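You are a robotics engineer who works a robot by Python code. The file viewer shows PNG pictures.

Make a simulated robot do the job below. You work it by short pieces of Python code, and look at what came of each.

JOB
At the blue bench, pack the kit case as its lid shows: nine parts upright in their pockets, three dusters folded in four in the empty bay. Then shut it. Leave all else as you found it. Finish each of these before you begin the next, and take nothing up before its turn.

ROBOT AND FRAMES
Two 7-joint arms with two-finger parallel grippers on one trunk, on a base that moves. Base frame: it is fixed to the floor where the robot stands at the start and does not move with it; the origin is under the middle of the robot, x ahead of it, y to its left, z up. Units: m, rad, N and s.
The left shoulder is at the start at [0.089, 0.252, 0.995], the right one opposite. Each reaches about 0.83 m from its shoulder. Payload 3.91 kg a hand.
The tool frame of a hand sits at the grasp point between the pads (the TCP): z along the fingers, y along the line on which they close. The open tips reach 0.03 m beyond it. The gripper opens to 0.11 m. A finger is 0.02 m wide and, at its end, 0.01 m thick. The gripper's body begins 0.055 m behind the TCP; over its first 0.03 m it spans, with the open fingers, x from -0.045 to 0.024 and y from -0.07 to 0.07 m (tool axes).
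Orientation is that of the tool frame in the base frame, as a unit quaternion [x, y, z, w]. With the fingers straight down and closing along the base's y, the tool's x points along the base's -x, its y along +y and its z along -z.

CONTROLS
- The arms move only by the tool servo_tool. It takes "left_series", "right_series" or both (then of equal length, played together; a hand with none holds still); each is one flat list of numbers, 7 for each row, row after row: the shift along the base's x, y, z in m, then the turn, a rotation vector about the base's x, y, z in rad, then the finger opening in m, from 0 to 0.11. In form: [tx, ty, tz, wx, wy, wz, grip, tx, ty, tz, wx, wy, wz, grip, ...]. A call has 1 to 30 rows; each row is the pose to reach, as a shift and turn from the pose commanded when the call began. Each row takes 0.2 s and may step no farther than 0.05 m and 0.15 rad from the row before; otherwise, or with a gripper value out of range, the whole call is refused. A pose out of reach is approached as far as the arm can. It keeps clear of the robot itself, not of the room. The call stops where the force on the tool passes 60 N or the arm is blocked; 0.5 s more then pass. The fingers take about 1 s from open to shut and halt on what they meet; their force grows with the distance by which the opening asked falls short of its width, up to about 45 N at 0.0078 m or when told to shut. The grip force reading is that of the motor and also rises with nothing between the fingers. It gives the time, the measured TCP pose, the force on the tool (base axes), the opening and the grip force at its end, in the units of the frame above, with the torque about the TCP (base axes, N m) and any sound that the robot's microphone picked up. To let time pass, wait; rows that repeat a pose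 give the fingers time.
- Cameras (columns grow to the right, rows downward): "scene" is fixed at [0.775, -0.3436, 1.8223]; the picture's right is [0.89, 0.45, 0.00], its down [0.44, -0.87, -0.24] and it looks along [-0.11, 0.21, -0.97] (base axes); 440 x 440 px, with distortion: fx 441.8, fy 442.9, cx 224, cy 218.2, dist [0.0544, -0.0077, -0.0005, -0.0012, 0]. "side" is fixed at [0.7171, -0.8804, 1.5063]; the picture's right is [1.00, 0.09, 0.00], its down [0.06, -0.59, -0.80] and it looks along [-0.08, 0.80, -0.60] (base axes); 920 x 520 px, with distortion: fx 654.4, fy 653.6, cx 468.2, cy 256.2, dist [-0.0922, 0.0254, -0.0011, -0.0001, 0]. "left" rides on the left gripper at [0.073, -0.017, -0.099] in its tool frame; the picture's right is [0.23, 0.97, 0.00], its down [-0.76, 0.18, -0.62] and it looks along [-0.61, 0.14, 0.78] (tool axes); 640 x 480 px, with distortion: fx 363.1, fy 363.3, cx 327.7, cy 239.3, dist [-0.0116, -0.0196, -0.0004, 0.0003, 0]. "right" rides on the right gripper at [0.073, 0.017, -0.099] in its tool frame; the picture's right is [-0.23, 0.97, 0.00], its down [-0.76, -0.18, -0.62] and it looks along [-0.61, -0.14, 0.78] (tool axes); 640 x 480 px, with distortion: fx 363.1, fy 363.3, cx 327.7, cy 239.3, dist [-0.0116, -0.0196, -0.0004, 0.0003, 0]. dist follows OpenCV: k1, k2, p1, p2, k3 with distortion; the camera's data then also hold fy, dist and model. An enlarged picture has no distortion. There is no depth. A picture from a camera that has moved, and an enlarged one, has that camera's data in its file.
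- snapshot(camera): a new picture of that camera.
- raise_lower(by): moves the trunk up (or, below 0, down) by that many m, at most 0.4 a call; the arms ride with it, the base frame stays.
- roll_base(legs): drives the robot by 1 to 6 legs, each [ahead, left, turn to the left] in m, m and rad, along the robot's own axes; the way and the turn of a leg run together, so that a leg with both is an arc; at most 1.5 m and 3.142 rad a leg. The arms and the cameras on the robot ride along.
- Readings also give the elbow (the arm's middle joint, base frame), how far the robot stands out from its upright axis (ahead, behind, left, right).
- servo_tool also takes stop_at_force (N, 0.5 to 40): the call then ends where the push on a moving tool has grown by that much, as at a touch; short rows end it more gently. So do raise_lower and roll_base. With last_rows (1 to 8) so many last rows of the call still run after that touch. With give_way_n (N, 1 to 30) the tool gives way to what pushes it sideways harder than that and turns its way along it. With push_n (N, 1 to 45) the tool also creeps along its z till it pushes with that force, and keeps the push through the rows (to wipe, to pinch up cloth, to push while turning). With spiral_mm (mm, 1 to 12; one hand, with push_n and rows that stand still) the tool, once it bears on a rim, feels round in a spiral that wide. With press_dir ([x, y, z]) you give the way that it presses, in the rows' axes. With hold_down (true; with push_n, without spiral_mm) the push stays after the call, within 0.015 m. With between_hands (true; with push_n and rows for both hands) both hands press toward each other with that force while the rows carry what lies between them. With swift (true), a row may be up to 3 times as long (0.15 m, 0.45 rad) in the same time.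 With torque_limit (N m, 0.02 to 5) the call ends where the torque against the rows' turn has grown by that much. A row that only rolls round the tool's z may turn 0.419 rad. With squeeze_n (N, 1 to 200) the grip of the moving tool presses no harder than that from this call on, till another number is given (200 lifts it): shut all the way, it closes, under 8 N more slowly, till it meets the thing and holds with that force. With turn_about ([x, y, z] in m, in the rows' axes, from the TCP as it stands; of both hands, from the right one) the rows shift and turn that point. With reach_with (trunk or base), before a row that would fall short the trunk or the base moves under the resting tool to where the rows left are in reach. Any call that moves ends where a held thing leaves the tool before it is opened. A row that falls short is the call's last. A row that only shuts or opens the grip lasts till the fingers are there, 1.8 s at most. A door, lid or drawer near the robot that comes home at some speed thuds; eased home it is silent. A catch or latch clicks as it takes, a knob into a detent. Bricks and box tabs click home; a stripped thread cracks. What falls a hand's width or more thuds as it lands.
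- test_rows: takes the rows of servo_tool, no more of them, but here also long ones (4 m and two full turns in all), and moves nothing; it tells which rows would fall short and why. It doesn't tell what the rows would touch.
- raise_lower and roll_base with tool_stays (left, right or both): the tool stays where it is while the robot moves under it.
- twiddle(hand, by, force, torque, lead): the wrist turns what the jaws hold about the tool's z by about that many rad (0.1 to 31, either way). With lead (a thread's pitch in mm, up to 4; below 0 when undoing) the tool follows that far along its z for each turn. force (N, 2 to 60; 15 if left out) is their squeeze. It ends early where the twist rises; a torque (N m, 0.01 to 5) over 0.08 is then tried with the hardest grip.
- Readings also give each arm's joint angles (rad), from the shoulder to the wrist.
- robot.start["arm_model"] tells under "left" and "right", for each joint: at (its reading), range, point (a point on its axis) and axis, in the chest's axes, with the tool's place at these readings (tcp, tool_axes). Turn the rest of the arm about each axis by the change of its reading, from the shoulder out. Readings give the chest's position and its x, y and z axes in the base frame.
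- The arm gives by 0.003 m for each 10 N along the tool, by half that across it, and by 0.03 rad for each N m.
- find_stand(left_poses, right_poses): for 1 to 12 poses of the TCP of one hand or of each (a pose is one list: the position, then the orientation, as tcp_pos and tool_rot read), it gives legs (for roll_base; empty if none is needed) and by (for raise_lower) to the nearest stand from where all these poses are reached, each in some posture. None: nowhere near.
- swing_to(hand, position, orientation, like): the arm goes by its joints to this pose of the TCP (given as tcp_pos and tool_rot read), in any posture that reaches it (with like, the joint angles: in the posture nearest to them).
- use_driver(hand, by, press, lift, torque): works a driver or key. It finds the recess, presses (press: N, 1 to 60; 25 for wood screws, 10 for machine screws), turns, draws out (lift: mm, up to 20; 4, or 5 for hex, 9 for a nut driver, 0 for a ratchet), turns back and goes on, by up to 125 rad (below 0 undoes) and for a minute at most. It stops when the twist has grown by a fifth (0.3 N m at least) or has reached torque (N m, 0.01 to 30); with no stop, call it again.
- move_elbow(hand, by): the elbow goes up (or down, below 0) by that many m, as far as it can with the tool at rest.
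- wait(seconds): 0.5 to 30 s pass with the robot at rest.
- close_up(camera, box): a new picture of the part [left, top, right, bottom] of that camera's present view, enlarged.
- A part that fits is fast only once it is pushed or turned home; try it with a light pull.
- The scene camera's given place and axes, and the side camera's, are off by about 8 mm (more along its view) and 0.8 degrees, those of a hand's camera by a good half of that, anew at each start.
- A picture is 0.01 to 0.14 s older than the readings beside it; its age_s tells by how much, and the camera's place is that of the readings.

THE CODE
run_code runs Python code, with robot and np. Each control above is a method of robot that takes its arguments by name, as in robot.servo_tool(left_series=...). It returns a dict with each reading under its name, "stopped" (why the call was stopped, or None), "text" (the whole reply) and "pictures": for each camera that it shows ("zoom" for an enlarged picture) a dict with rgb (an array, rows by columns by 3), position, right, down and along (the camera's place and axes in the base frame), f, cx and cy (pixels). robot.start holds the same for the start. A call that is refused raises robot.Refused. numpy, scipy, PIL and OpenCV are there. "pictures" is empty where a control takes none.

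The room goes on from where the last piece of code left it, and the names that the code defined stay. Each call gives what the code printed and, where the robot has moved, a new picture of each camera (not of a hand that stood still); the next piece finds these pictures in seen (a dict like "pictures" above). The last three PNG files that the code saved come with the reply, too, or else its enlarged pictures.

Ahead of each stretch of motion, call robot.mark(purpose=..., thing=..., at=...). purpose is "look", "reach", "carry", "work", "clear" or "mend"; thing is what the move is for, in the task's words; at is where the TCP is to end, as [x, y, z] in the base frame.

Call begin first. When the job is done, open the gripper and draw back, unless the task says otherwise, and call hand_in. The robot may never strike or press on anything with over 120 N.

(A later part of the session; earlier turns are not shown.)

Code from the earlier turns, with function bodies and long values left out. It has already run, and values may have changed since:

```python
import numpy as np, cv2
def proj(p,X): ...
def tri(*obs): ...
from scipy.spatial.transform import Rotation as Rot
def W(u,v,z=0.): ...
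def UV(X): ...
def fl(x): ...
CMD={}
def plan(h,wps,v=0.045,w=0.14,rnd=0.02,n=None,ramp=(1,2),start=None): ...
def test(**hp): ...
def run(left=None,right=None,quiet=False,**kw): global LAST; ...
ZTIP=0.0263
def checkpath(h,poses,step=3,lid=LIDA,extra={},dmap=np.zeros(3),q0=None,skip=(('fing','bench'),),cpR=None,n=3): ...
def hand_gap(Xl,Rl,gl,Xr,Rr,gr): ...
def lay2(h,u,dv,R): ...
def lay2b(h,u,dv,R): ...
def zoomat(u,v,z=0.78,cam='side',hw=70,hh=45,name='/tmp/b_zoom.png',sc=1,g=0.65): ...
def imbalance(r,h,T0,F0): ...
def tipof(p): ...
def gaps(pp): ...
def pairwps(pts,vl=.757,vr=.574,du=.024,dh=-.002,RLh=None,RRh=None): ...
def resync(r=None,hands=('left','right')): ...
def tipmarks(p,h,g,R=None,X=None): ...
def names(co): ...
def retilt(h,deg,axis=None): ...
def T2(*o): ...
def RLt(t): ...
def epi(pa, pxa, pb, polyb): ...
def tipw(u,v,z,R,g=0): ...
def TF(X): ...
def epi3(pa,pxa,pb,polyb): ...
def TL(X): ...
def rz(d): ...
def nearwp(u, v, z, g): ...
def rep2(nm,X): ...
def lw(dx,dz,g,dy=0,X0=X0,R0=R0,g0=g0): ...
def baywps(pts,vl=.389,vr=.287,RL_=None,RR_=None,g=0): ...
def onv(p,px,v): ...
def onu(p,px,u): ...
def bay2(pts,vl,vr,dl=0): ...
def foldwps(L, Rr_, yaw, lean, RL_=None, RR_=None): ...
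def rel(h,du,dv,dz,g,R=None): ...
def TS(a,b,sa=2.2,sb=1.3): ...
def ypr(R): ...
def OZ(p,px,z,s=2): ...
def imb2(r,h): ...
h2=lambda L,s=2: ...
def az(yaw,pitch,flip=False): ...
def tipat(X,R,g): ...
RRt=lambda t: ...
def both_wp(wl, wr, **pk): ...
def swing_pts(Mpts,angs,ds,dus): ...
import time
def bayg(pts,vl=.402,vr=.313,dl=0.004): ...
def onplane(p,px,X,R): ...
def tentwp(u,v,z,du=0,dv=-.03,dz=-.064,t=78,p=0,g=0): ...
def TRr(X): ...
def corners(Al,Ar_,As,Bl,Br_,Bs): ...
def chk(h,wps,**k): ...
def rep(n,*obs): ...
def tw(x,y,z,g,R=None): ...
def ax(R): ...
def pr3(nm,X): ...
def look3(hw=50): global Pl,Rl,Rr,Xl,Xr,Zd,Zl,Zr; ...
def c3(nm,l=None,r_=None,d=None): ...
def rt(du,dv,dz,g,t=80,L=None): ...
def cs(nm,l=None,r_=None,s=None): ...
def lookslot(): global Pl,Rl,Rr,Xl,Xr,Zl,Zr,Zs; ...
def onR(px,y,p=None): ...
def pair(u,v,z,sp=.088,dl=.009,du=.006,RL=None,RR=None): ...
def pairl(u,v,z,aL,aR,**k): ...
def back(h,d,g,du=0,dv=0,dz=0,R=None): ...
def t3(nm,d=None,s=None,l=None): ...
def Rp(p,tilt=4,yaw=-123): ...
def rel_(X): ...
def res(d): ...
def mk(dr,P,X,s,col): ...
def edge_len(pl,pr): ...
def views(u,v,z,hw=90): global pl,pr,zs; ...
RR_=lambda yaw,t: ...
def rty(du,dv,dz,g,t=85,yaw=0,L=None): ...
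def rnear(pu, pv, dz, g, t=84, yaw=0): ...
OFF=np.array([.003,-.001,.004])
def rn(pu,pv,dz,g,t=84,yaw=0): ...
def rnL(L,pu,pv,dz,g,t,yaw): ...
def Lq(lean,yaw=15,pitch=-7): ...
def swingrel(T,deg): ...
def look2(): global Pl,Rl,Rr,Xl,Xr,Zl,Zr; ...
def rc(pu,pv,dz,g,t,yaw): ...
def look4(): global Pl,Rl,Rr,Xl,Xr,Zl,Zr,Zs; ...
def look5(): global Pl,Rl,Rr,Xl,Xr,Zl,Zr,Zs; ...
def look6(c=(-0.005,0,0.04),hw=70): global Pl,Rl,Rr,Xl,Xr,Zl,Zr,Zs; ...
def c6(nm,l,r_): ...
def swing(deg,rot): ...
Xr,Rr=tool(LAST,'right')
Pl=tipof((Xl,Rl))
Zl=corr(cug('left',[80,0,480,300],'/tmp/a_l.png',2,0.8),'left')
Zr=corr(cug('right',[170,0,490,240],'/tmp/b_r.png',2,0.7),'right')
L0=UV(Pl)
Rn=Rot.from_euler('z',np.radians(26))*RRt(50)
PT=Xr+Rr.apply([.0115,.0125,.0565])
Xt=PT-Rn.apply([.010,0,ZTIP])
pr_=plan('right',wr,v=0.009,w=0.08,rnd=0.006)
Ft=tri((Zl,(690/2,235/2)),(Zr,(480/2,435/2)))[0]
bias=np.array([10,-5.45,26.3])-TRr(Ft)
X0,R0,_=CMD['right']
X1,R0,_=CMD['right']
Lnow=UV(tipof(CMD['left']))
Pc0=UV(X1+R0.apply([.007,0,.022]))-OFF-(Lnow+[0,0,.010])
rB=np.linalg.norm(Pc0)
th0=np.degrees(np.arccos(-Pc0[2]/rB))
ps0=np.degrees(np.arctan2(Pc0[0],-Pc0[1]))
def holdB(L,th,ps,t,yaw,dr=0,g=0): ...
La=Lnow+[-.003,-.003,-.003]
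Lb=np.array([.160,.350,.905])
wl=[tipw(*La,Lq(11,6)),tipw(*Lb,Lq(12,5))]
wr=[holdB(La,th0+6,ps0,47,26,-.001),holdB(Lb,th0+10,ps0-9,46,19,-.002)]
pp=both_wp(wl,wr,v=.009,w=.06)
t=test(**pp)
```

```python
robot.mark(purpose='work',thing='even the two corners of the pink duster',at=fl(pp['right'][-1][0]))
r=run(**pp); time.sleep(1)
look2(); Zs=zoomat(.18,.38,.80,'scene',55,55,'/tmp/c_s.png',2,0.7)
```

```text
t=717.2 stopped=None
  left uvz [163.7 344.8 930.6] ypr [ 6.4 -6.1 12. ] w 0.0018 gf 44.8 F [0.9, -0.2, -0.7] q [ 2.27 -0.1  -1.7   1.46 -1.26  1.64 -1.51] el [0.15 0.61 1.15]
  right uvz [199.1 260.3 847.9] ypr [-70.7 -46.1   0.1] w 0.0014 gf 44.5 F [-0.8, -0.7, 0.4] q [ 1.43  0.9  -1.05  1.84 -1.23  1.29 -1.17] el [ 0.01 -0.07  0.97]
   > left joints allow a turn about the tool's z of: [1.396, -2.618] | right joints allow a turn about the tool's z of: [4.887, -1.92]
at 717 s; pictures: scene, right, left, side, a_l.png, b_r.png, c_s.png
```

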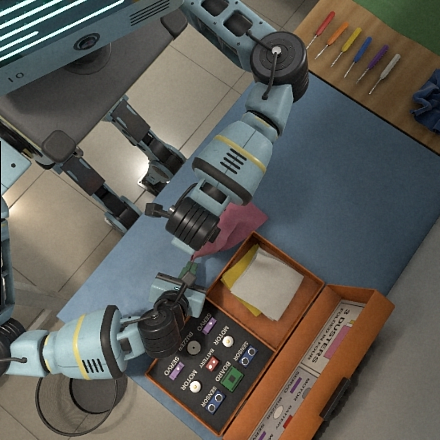

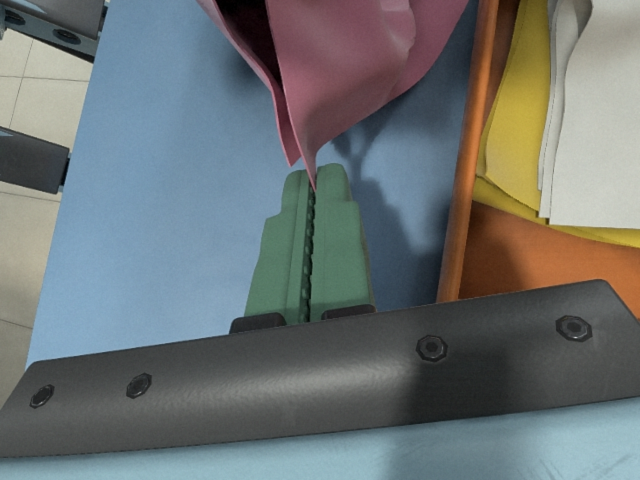

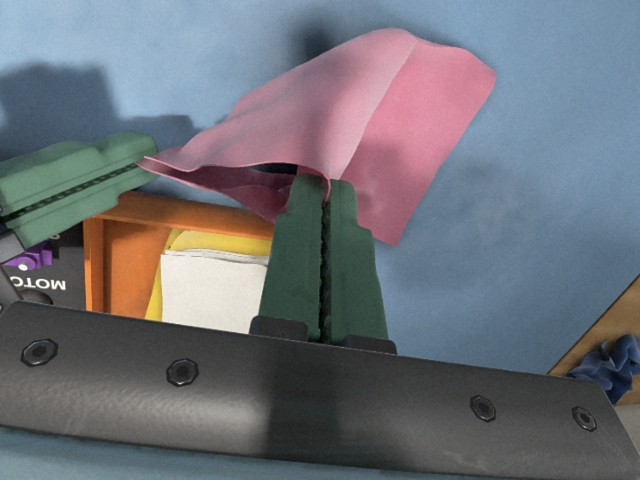

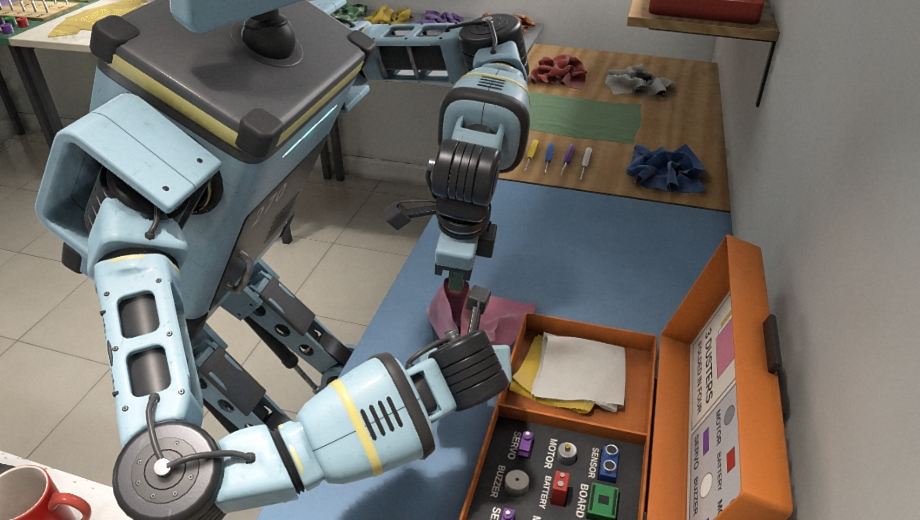

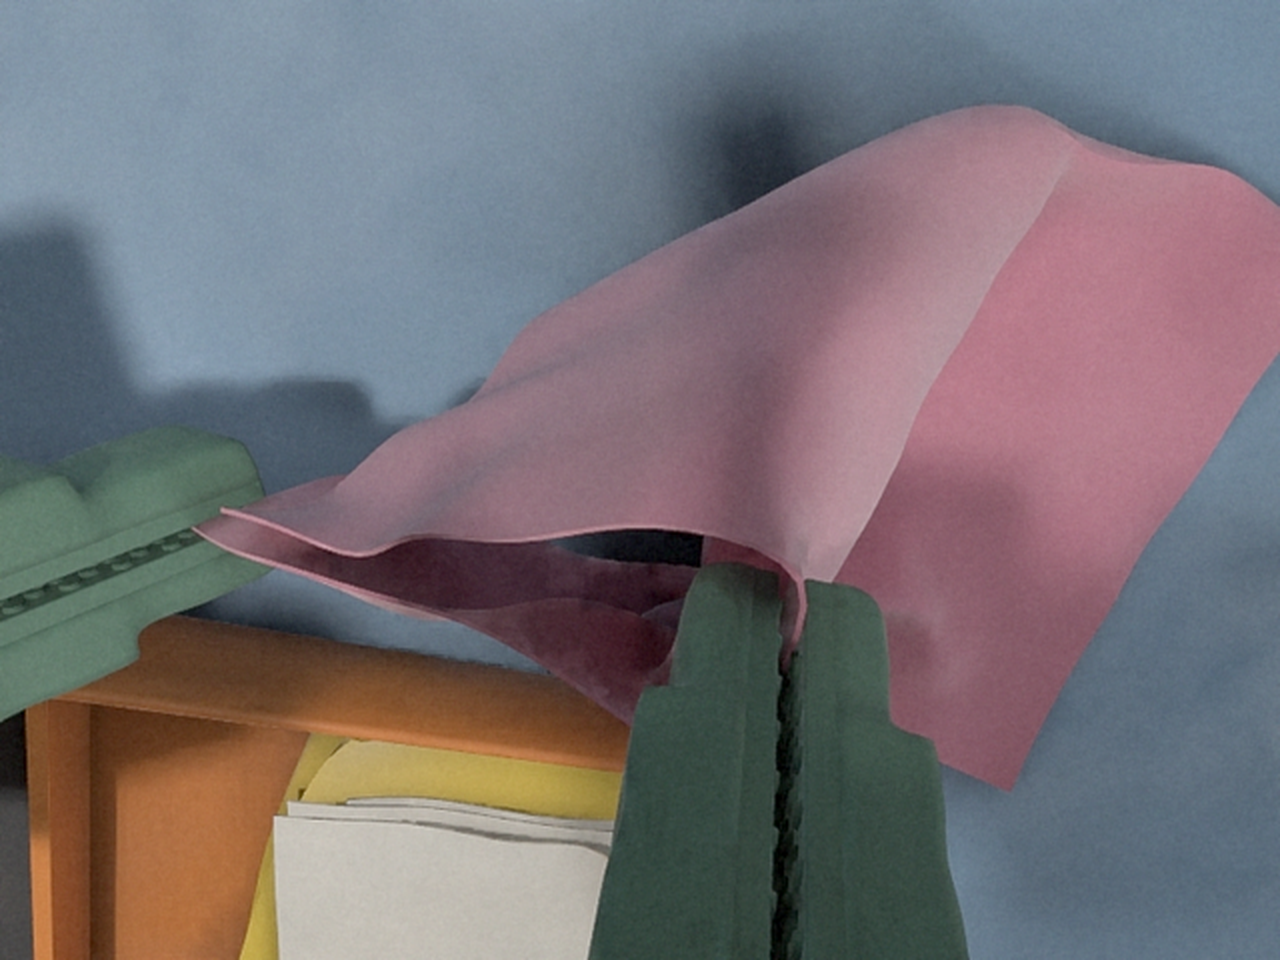

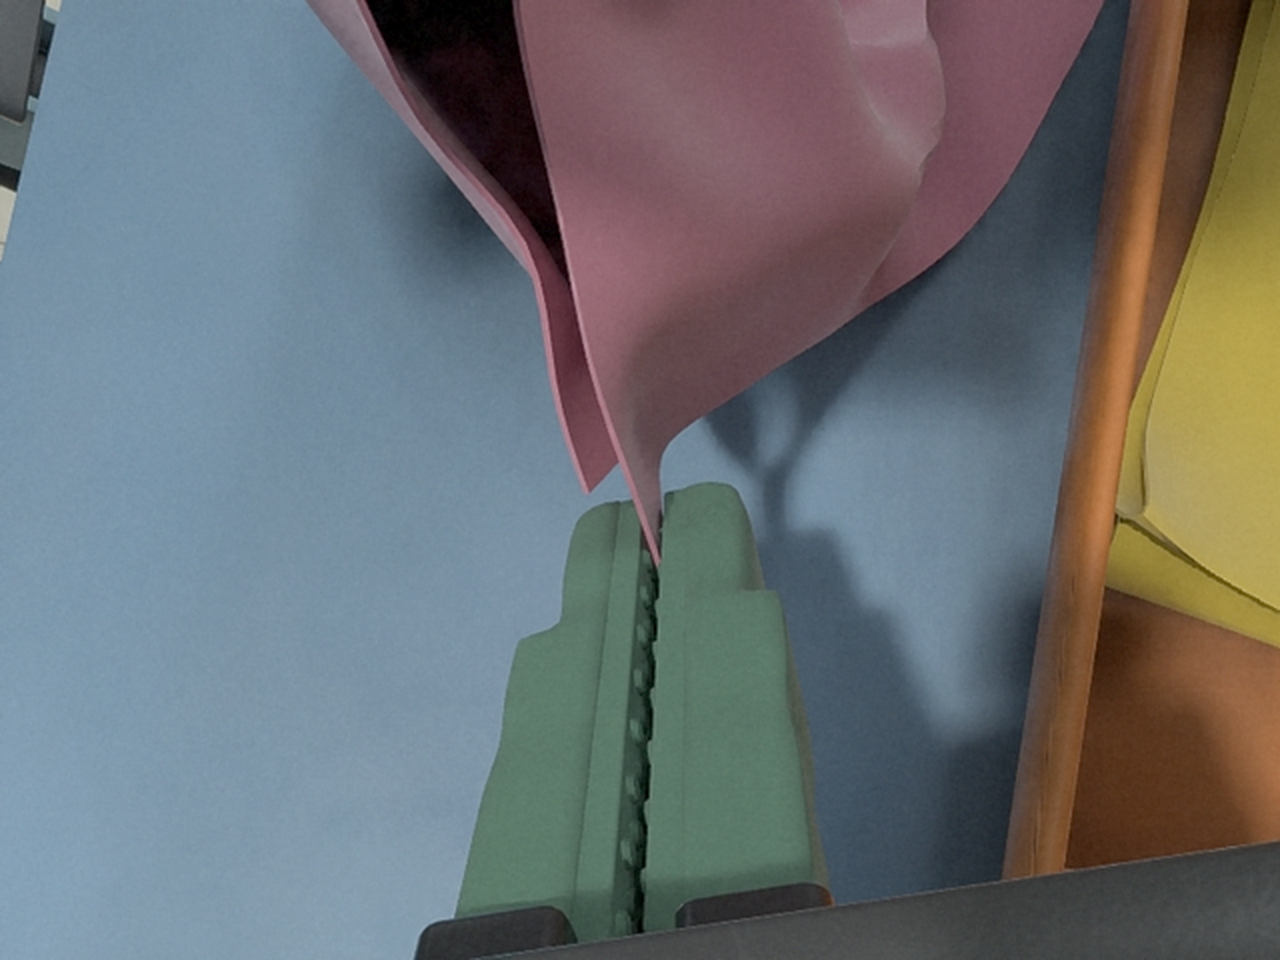

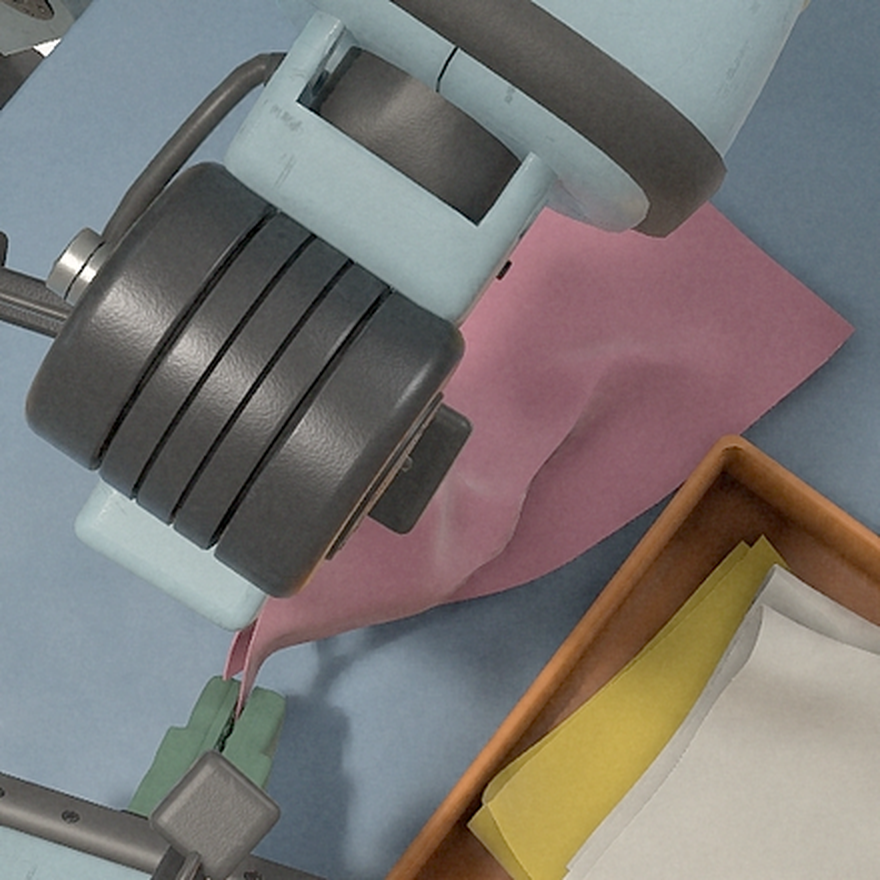

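```python
A=c6('A',(222,510),(588,490)); Bp=c6('B edge at pad',(193,528),(658,562))
Ap=Pl+np.array([0,0,.010])
def sph(X):
    d=UV(X)-UV(Ap); r_=np.linalg.norm(d); return round(1000*r_),round(np.degrees(np.arccos(-d[2]/r_)),1),round(np.degrees(np.arctan2(d[0],-d[1])),1)
print(sph(A),sph(Bp))
eAr=h2([(362,0),(395,70),(440,140),(490,200),(525,240),(540,300),(552,390),(588,490)])
for p in h2([(290,535),(360,555),(410,538),(480,541),(560,535)]):
    X=epi3(Zl,p,Zr,eAr); print('eA',np.round(proj(Zr,[X])[0]*2),np.round(TRr(X)+bias),sph(X))
eBr=h2([(515,0),(530,90),(553,190),(572,290),(590,380),(620,470),(658,562)])
for p in h2([(250,558),(330,585),(400,606),(470,625),(550,668),(620,718)]):
    X=epi3(Zl,p,Zr,eBr); print('eB',np.round(proj(Zr,[X])[0]*2),np.round(TRr(X)+bias),sph(X))
```

```text
A [18.6 -4.8 14.1] rel left [ 24. -71. -59.] 96 [0.0015, 0.0015]
B edge at pad [ 6.   1.2 15. ] rel left [ 32. -77. -69.] 108 [0.0013, 0.0013]
(102, np.float64(47.3), np.float64(18.6)) (115, np.float64(46.5), np.float64(22.8))
eA [556. 402.] [31. -4. 15.] (90, np.float64(46.9), np.float64(19.1))
eA [537. 288.] [44. -3. 18.] (77, np.float64(45.5), np.float64(20.5))
eA [524. 239.] [48. -4. 24.] (73, np.float64(40.4), np.float64(19.3))
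eA [384.  47.] [ 69. -10.  19.] (52, np.float64(45.1), np.float64(8.9))
eA [372. -21.] [ 75. -11.  27.] (47, np.float64(36.0), np.float64(3.4))
eB [620. 472.] [22.  1. 13.] (99, np.float64(47.9), np.float64(23.3))
eB [578. 322.] [40.  2. 14.] (81, np.float64(48.3), np.float64(24.4))
eB [554. 196.] [53.  3. 16.] (68, np.float64(47.4), np.float64(26.6))
eB [525.  60.] [65.  3. 18.] (56, np.float64(46.2), np.float64(29.4))
eB [534. -42.] [73.  6. 22.] (49, np.float64(43.1), np.float64(37.1))
eB [ 556. -113.] [78. 10. 24.] (45, np.float64(41.5), np.float64(46.5))
at 717 s; pictures: none, as the robot has not moved
```

```python
Lc=np.array([.140,.326,.876])
wl=[tipw(*Lc,Lq(14,4))]
wr=[holdB(Lc,th0+10,ps0-16,48,12,-.002)]
pp=both_wp(wl,wr,v=.009,w=.06); print(len(pp['left']),gaps(pp)); t=test(**pp); print(t); assert 'every row' in t
checkpath('right',pp['right'],step=30); checkpath('left',pp['left'],step=30)
assert min(g[0] for g in gaps(pp))>=12
robot.mark(purpose='work',thing='even the two corners of the pink duster',at=fl(pp['right'][-1][0]))
r=run(**pp); time.sleep(1)
look2(); Zs=zoomat(.17,.37,.80,'scene',55,55,'/tmp/c_s.png',2,0.7)
```

```text
7 [(15, 108), (16, 108), (17, 108), (18, 108), (19, 108), (19, 108), (20, 108)]
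every row is in reach
0 [196. 258. 845.] e0.000 m0.66 el [ 0.01 -0.08  0.97] [('fing-case', 49), ('body-case', 49), ('body-bench', 85)]
6 [168. 233. 818.] e0.000 m0.56 el [-0.03 -0.11  0.97] [('body-case', 38), ('body-bench', 56), ('fing-case', 64)]
0 [161. 342. 927.] e0.000 m0.29 el [0.15 0.61 1.15] [('fing-case', 123), ('body-case', 173), ('body-bench', 202)]
6 [143. 320. 901.] e0.000 m0.20 el [0.14 0.58 1.13] [('fing-case', 118), ('body-case', 154), ('body-bench', 174)]
t=719.0 stopped=None
  left uvz [143.3 319.2 902.2] ypr [ 5.9 -6.  13.9] w 0.0018 gf 45.6 F [0.8, 0.0, -1.2] q [ 2.23 -0.2  -1.74  1.42 -1.28  1.63 -1.48] el [0.14 0.58 1.13]
  right uvz [167.9 232.6 818.3] ypr [-78.1 -48.   -0.2] w 0.0014 gf 45.3 F [-0.9, -0.2, 0.5] q [ 1.28  1.05 -1.03  1.95 -1.23  1.12 -1.18] el [-0.03 -0.11  0.97]
   > left joints allow a turn about the tool's z of: [1.571, -1.047] | right joints allow a turn about the tool's z of: [4.363, -1.745]
at 719 s; pictures: scene, right, left, side, a_l.png, b_r.png, c_s.png
```

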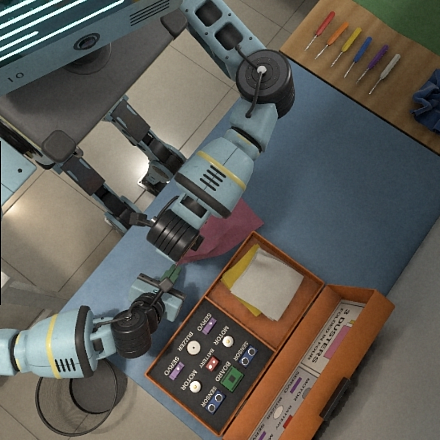

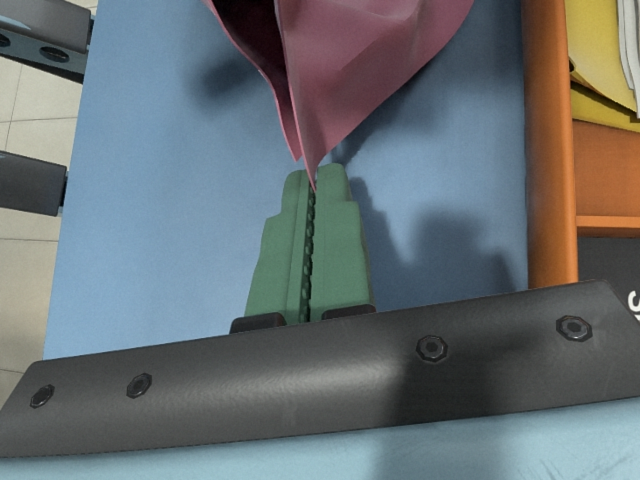

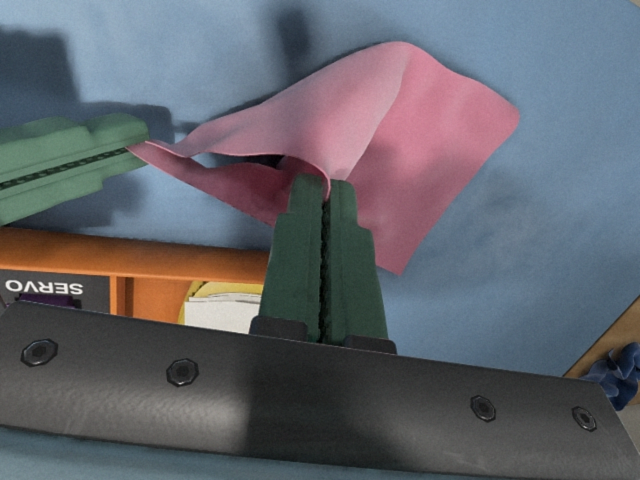

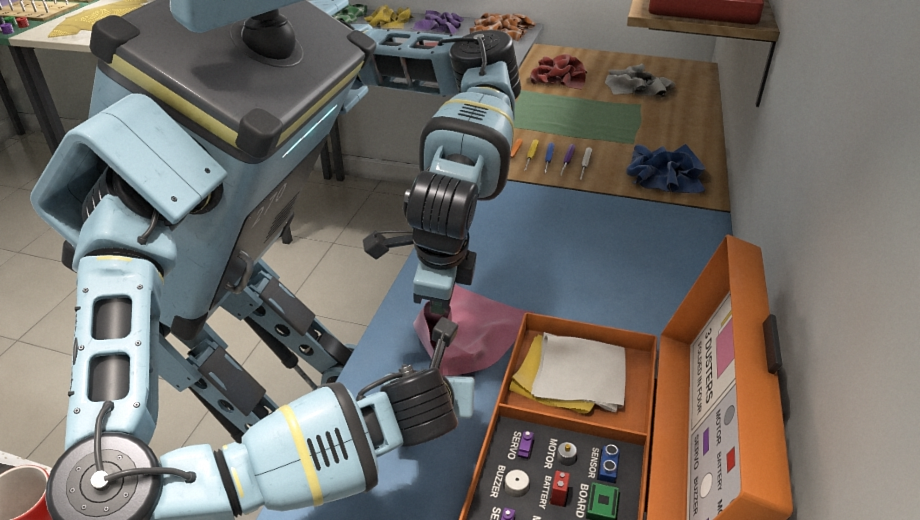

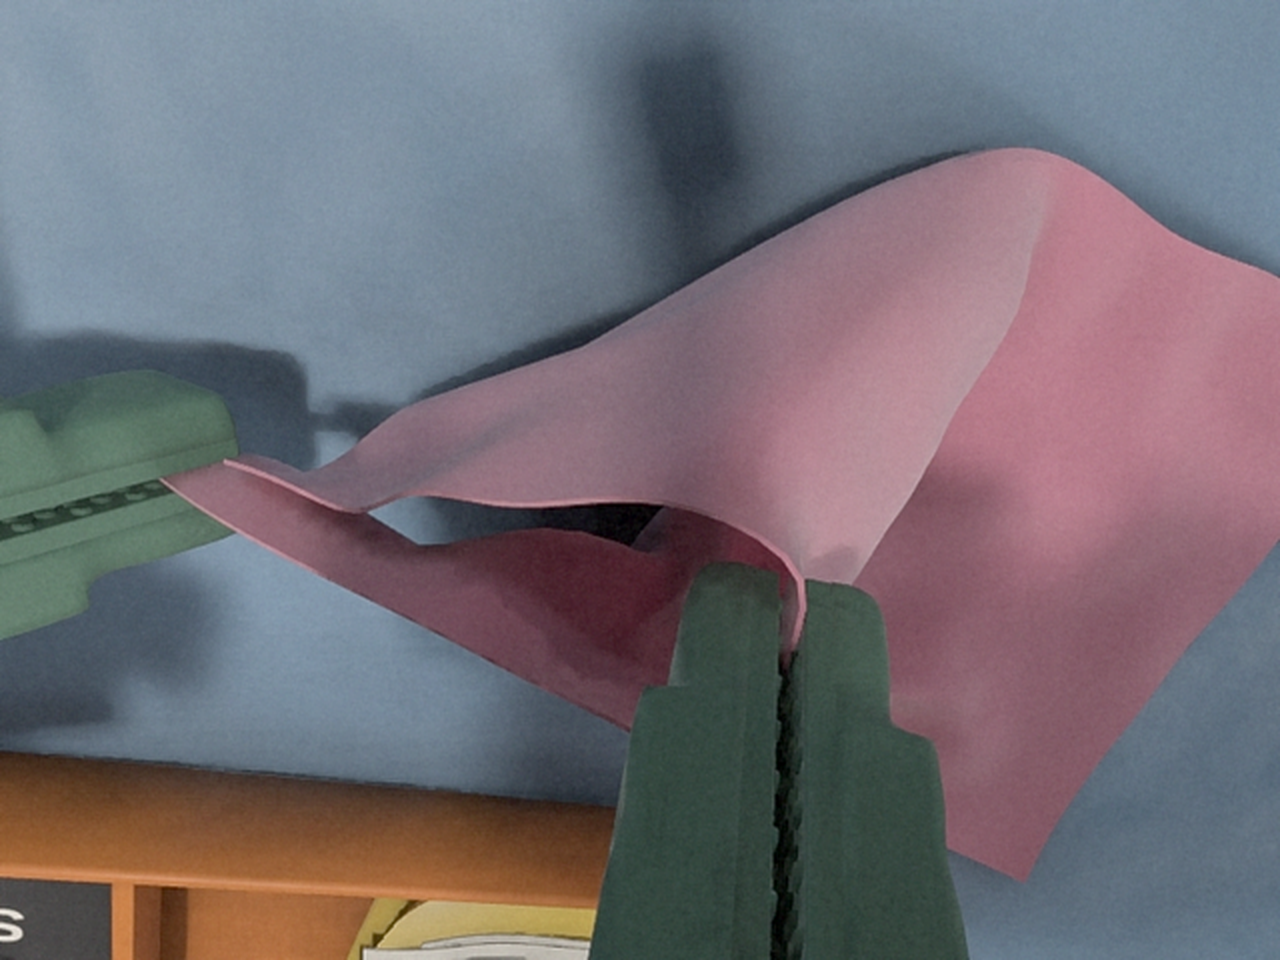

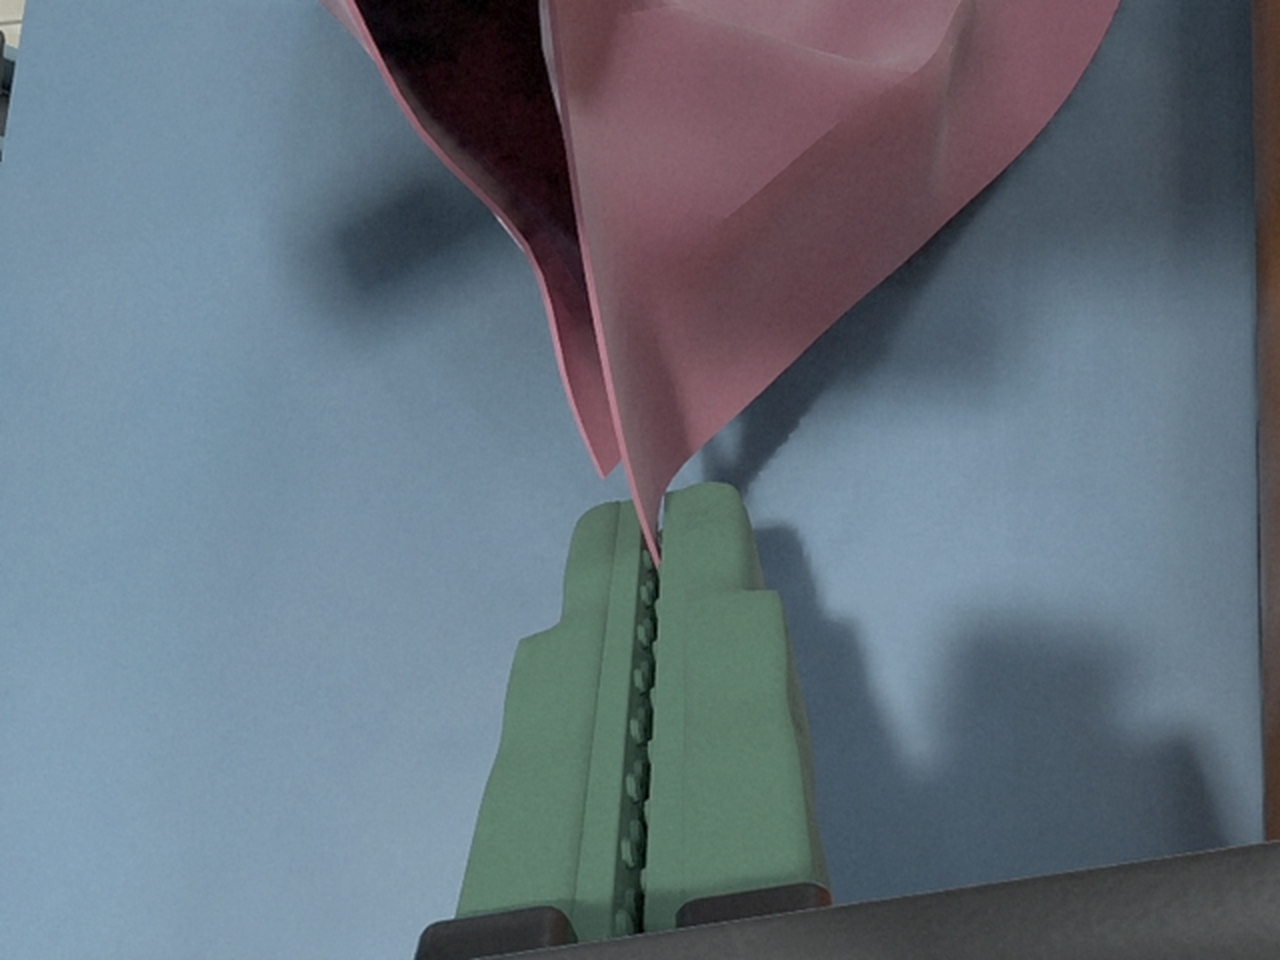

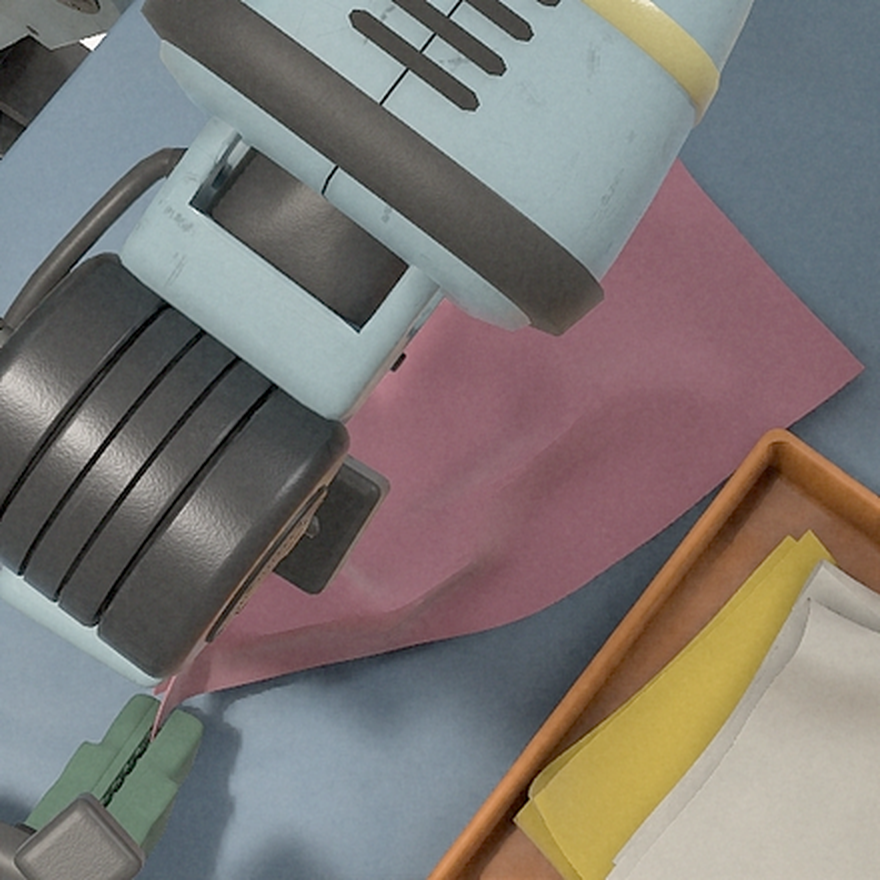

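```python
A=c6('A',(226,461),(605,477)); Bp=c6('B edge at pad',(161,479),(659,564))
Ap=Pl+np.array([0,0,.010]); print(sph(A),sph(Bp),UV(A),UV(Bp))
eAr=h2([(356,0),(380,60),(415,125),(470,190),(525,245),(545,300),(565,380),(605,477)])
for p in h2([(280,481),(355,511),(410,496),(480,500),(560,503)]):
    X=epi3(Zl,p,Zr,eAr); print('eA',np.round(proj(Zr,[X])[0]*2),np.round(TRr(X)+bias),sph(X))
eBr=h2([(550,0),(562,90),(577,190),(592,290),(608,380),(626,470),(659,564)])
for p in h2([(235,530),(330,579),(400,613),(470,648),(550,690),(620,726)]):
    X=epi3(Zl,p,Zr,eBr); print('eB',np.round(proj(Zr,[X])[0]*2),np.round(TRr(X)+bias),sph(X))
sBr=h2([(666,490),(690,455),(780,375),(860,303),(950,222),(1040,135),(1090,65),(1120,0)])
for p in h2([(215,690),(280,679),(350,660),(420,643),(500,626),(560,600)]):
    X=epi3(Zs,p,Zr,sBr); print('sideB',np.round(proj(Zr,[X])[0]*2),np.round(UV(X)*1000))
```

```text
A [17.1 -3.2 19.7] rel left [ 16. -69. -65.] 96 [0.0017, 0.0017]
B edge at pad [ 5.7  1.5 15.1] rel left [ 23. -79. -70.] 108 [0.0014, 0.0014]
(103, np.float64(43.5), np.float64(13.3)) (115, np.float64(45.7), np.float64(16.4)) [0.1563 0.2563 0.812 ] [0.1632 0.2464 0.8066]
eA [585. 428.] [25. -3. 22.] (95, np.float64(42.2), np.float64(13.7))
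eA [544. 298.] [41. -3. 22.] (79, np.float64(42.0), np.float64(14.1))
eA [525. 247.] [46. -5. 29.] (75, np.float64(36.7), np.float64(12.3))
eA [387.  74.] [ 67. -12.  23.] (54, np.float64(41.4), np.float64(0.6))
eA [361. -12.] [ 74. -13.  30.] (47, np.float64(34.2), np.float64(-6.2))
eB [621. 449.] [25.  3. 13.] (96, np.float64(47.6), np.float64(18.0))
eB [590. 279.] [44.  5. 14.] (77, np.float64(48.4), np.float64(21.4))
eB [570. 146.] [57.  6. 16.] (64, np.float64(48.5), np.float64(25.2))
eB [550.   2.] [69.  8. 18.] (53, np.float64(48.9), np.float64(30.6))
eB [575. -60.] [73. 11. 24.] (49, np.float64(43.2), np.float64(39.6))
eB [ 589. -120.] [77. 13. 29.] (47, np.float64(39.2), np.float64(49.5))
sideB [681. 468.] [160. 272. 777.]
sideB [766. 387.] [173. 287. 775.]
sideB [841. 320.] [184. 305. 762.]
sideB [913. 255.] [197. 324. 751.]
sideB [996. 178.] [212. 344. 744.]
sideB [1022.  153.] [220. 365. 721.]
at 719 s; pictures: none, as the robot has not moved
```

```python
X0,R0,_=CMD['right']
r=run(right=[[X0,R0,.012],[X0,R0,.015]]); time.sleep(1.5)
look2(); Zs=zoomat(.165,.265,.80,'scene',25,25,'/tmp/c_s.png',2,0.7)
```

```text
t=719.8 stopped=None
  right uvz [167.9 232.6 818.2] ypr [-78.1 -48.   -0.2] w 0.0154 gf 0.1 F [-1.0, -0.1, 0.1] q [ 1.28  1.05 -1.03  1.95 -1.23  1.12 -1.18] el [-0.03 -0.11  0.97]
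   > right joints allow a turn about the tool's z of: [4.363, -1.745]
at 720 s; pictures: scene, right, side, a_l.png, b_r.png, c_s.png
```

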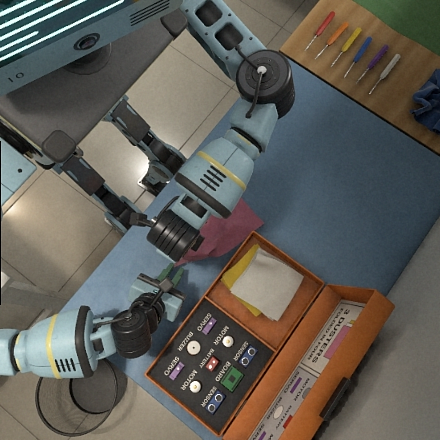

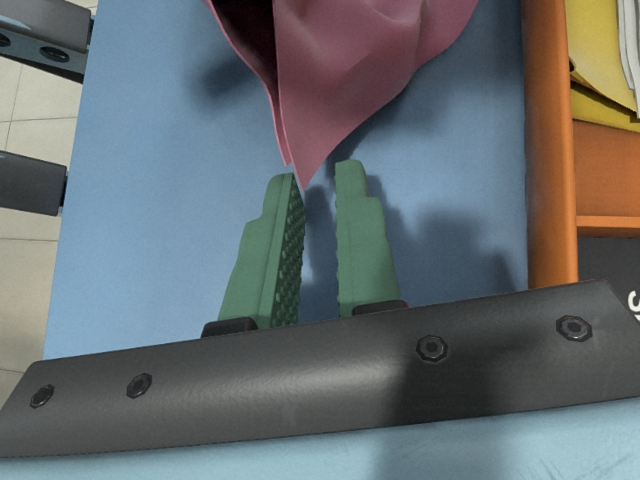

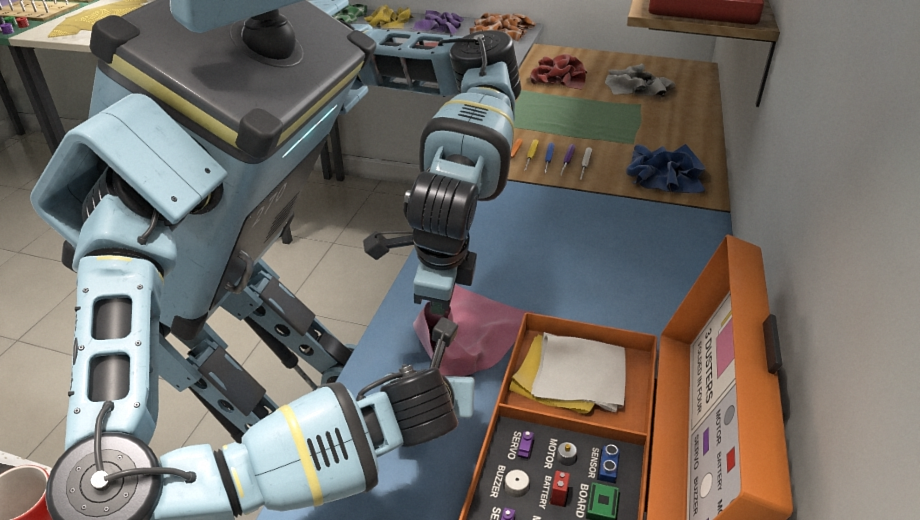

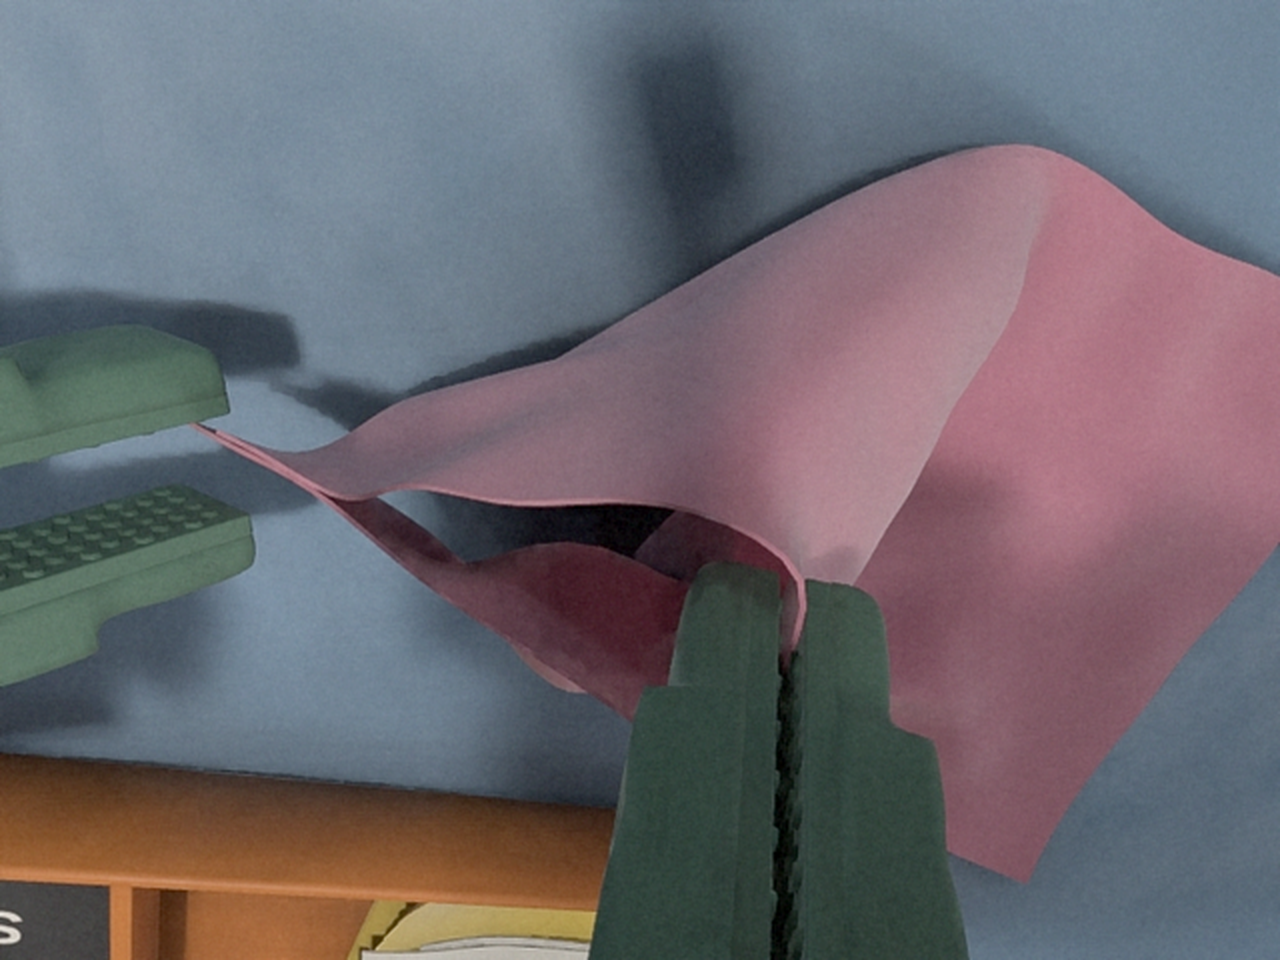

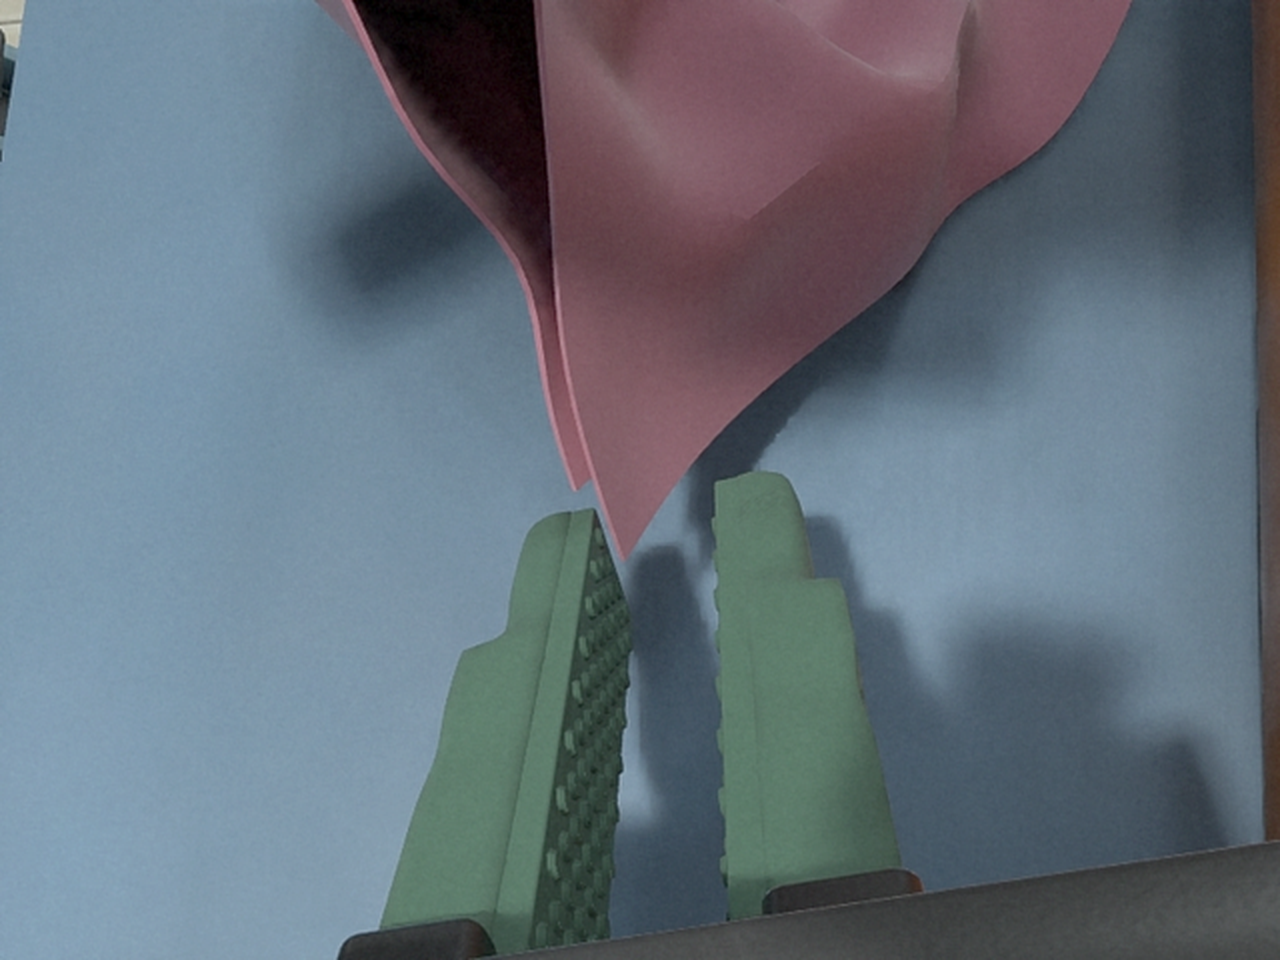

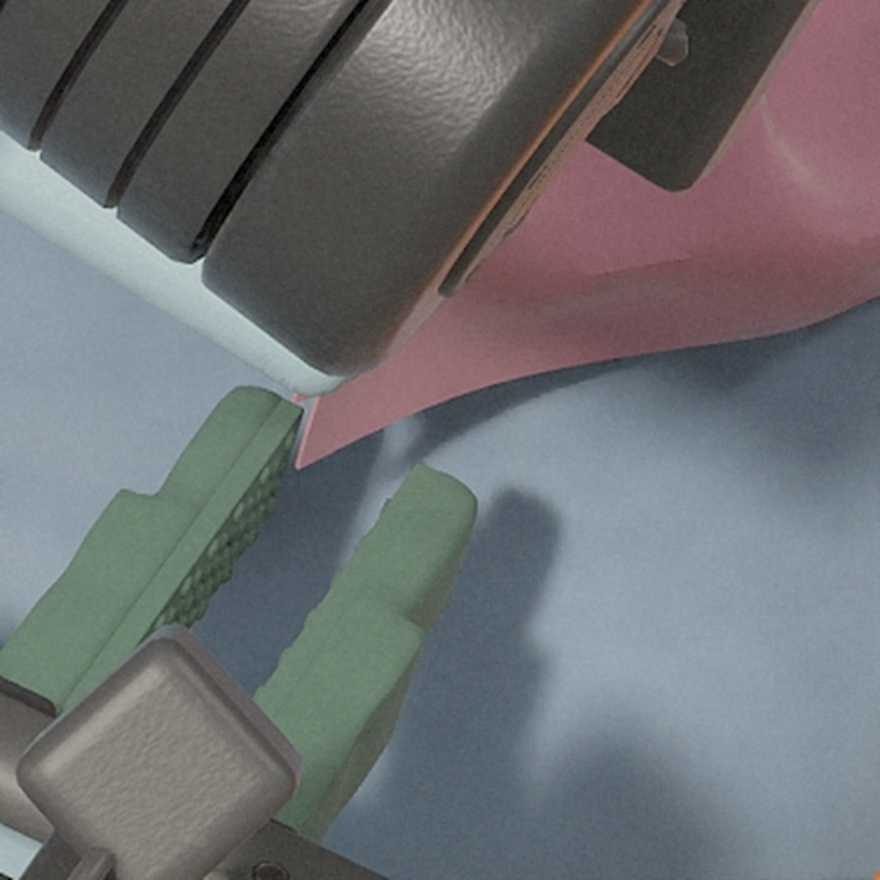

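```python
Ft=tri((Zl,(229/2,412/2)),(Zr,(594/2,509/2)))[0]; bias=np.array([10,-7.7,26.3])-TRr(Ft); print('bias',bias)
A=c6('A',(217,431),(577,490)); B=c6('B',(190,422),(624,560))
print(sph(A),sph(B),UV(A),UV(B))
eAr=h2([(348,0),(378,60),(420,145),(470,205),(515,258),(535,320),(548,400),(577,490)])
for p in h2([(270,463),(310,486),(350,499),(410,488),(480,497),(560,504)]):
    X=epi3(Zl,p,Zr,eAr); print('eA',np.round(proj(Zr,[X])[0]*2),np.round(TRr(X)+bias),sph(X))
eBr=h2([(538,0),(545,100),(551,200),(557,300),(570,400),(592,480),(624,560)])
for p in h2([(250,457),(320,497),(370,538),(420,581),(470,619),(550,670),(620,715)]):
    X=epi3(Zl,p,Zr,eBr); print('eB',np.round(proj(Zr,[X])[0]*2),np.round(TRr(X)+bias),sph(X))
sBr=h2([(624,560),(690,470),(760,398),(830,335),(905,275),(950,212),(1040,150)])
for p in h2([(350,443),(420,412),(500,383),(600,362),(700,346),(800,328)]):
    X=epi3(Zs,p,Zr,sBr); print('sideB',np.round(proj(Zr,[X])[0]*2),np.round(TRr(X)+bias),np.round(UV(X)*1000))
```

```text
bias [ 5.3  3.  -4. ]
A [16.4 -7.7 19.8] rel left [ 12. -70. -65.] 97 [0.0018, 0.0018]
B [ 2.7 -5.  23.6] rel left [ 16. -76. -78.] 110 [0.0014, 0.0014]
(104, np.float64(43.1), np.float64(9.8)) (118, np.float64(41.1), np.float64(11.9)) [0.1522 0.2549 0.8105] [0.156  0.2493 0.7978]
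eA [559. 435.] [25. -6. 20.] (95, np.float64(42.8), np.float64(10.9))
eA [542. 365.] [35. -5. 20.] (86, np.float64(43.0), np.float64(11.6))
eA [530. 305.] [42. -5. 22.] (79, np.float64(42.0), np.float64(12.1))
eA [493. 232.] [49. -8. 27.] (72, np.float64(38.2), np.float64(8.7))
eA [386.  77.] [ 67. -12.  23.] (54, np.float64(41.0), np.float64(0.1))
eA [354. -15.] [ 75. -14.  29.] (47, np.float64(35.0), np.float64(-7.0))
eB [592. 480.] [17. -5. 22.] (103, np.float64(41.6), np.float64(12.4))
eB [565. 360.] [34. -3. 22.] (87, np.float64(41.8), np.float64(14.0))
eB [555. 261.] [46. -0. 21.] (75, np.float64(42.5), np.float64(17.3))
eB [548. 153.] [57.  3. 20.] (64, np.float64(43.6), np.float64(22.0))
eB [541.  41.] [67.  5. 20.] (55, np.float64(44.5), np.float64(27.4))
eB [559. -49.] [73.  9. 25.] (50, np.float64(40.7), np.float64(37.1))
eB [ 576. -114.] [78. 12. 29.] (47, np.float64(37.7), np.float64(47.5))
sideB [631. 551.] [-9. -8. 48.] [151. 259. 773.]
sideB [664. 507.] [-7. -2. 58.] [155. 269. 768.]
sideB [702. 458.] [-3.  6. 66.] [161. 279. 765.]
sideB [757. 402.] [ 2. 17. 73.] [170. 289. 764.]
sideB [812. 351.] [ 6. 28. 81.] [179. 300. 762.]
sideB [864. 308.] [ 8. 39. 91.] [188. 311. 756.]
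at 720 s; pictures: none, as the robot has not moved
```

```python
X0,R0,_=CMD['right']
def tp(x,y,z,t,yaw,g):
    R=Rot.from_euler('z',np.radians(yaw))*RRt(t); return [X0+R0.apply(np.array([x,y,z])/1000)-R.apply([0,0,ZTIP]),R,g]
wr=[tp(2,-3,26,50,12,.022),tp(24,-3.5,28,58,11,.022),tp(29,-3,37,60,11,.021)]
pr_=plan('right',wr,v=0.009,w=0.06,rnd=0.005)
print(len(pr_),[int(1000*hand_gap(*CMD['left'],*p)[0]) for p in pr_],np.round((UV(tipof(pr_[-1]))-UV(Pl))*1000)); t=test(right=pr_); print(t); assert 'every row' in t
checkpath('right',pr_,step=3)
assert min(hand_gap(*CMD['left'],*p)[0] for p in pr_)>.010
robot.mark(purpose='reach',thing='both corners of the pink duster',at=fl(pr_[-1][0]))
r=run(right=pr_); time.sleep(1)
look6((0.0,0,0.015),60)
```

```text
6 [24, 27, 27, 27, 25, 24] [ 16. -47. -61.]
every row is in reach
0 [166. 233. 819.] e0.000 m0.56 el [-0.04 -0.11  0.97] [('body-case', 38), ('body-bench', 55), ('fing-case', 56)]
3 [161. 247. 831.] e0.000 m0.57 el [-0.04 -0.11  0.96] [('body-case', 42), ('body-bench', 55), ('fing-case', 63)]
5 [160. 256. 828.] e0.000 m0.57 el [-0.04 -0.1   0.95] [('body-case', 39), ('body-bench', 50), ('fing-case', 64)]
t=721.3 stopped=None
  right uvz [159.9 255.8 828.1] ypr [-79.2 -59.5  -0.1] w 0.0213 gf 0.1 F [-1.1, -0.6, 0.6] q [ 1.18  1.03 -0.97  1.94 -1.07  1.03 -1.29] el [-0.04 -0.1   0.95]
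   > right joints allow a turn about the tool's z of: [5.061, -1.745]
at 722 s; pictures: scene, right, side, a_l.png, b_r.png, c_s.png
```

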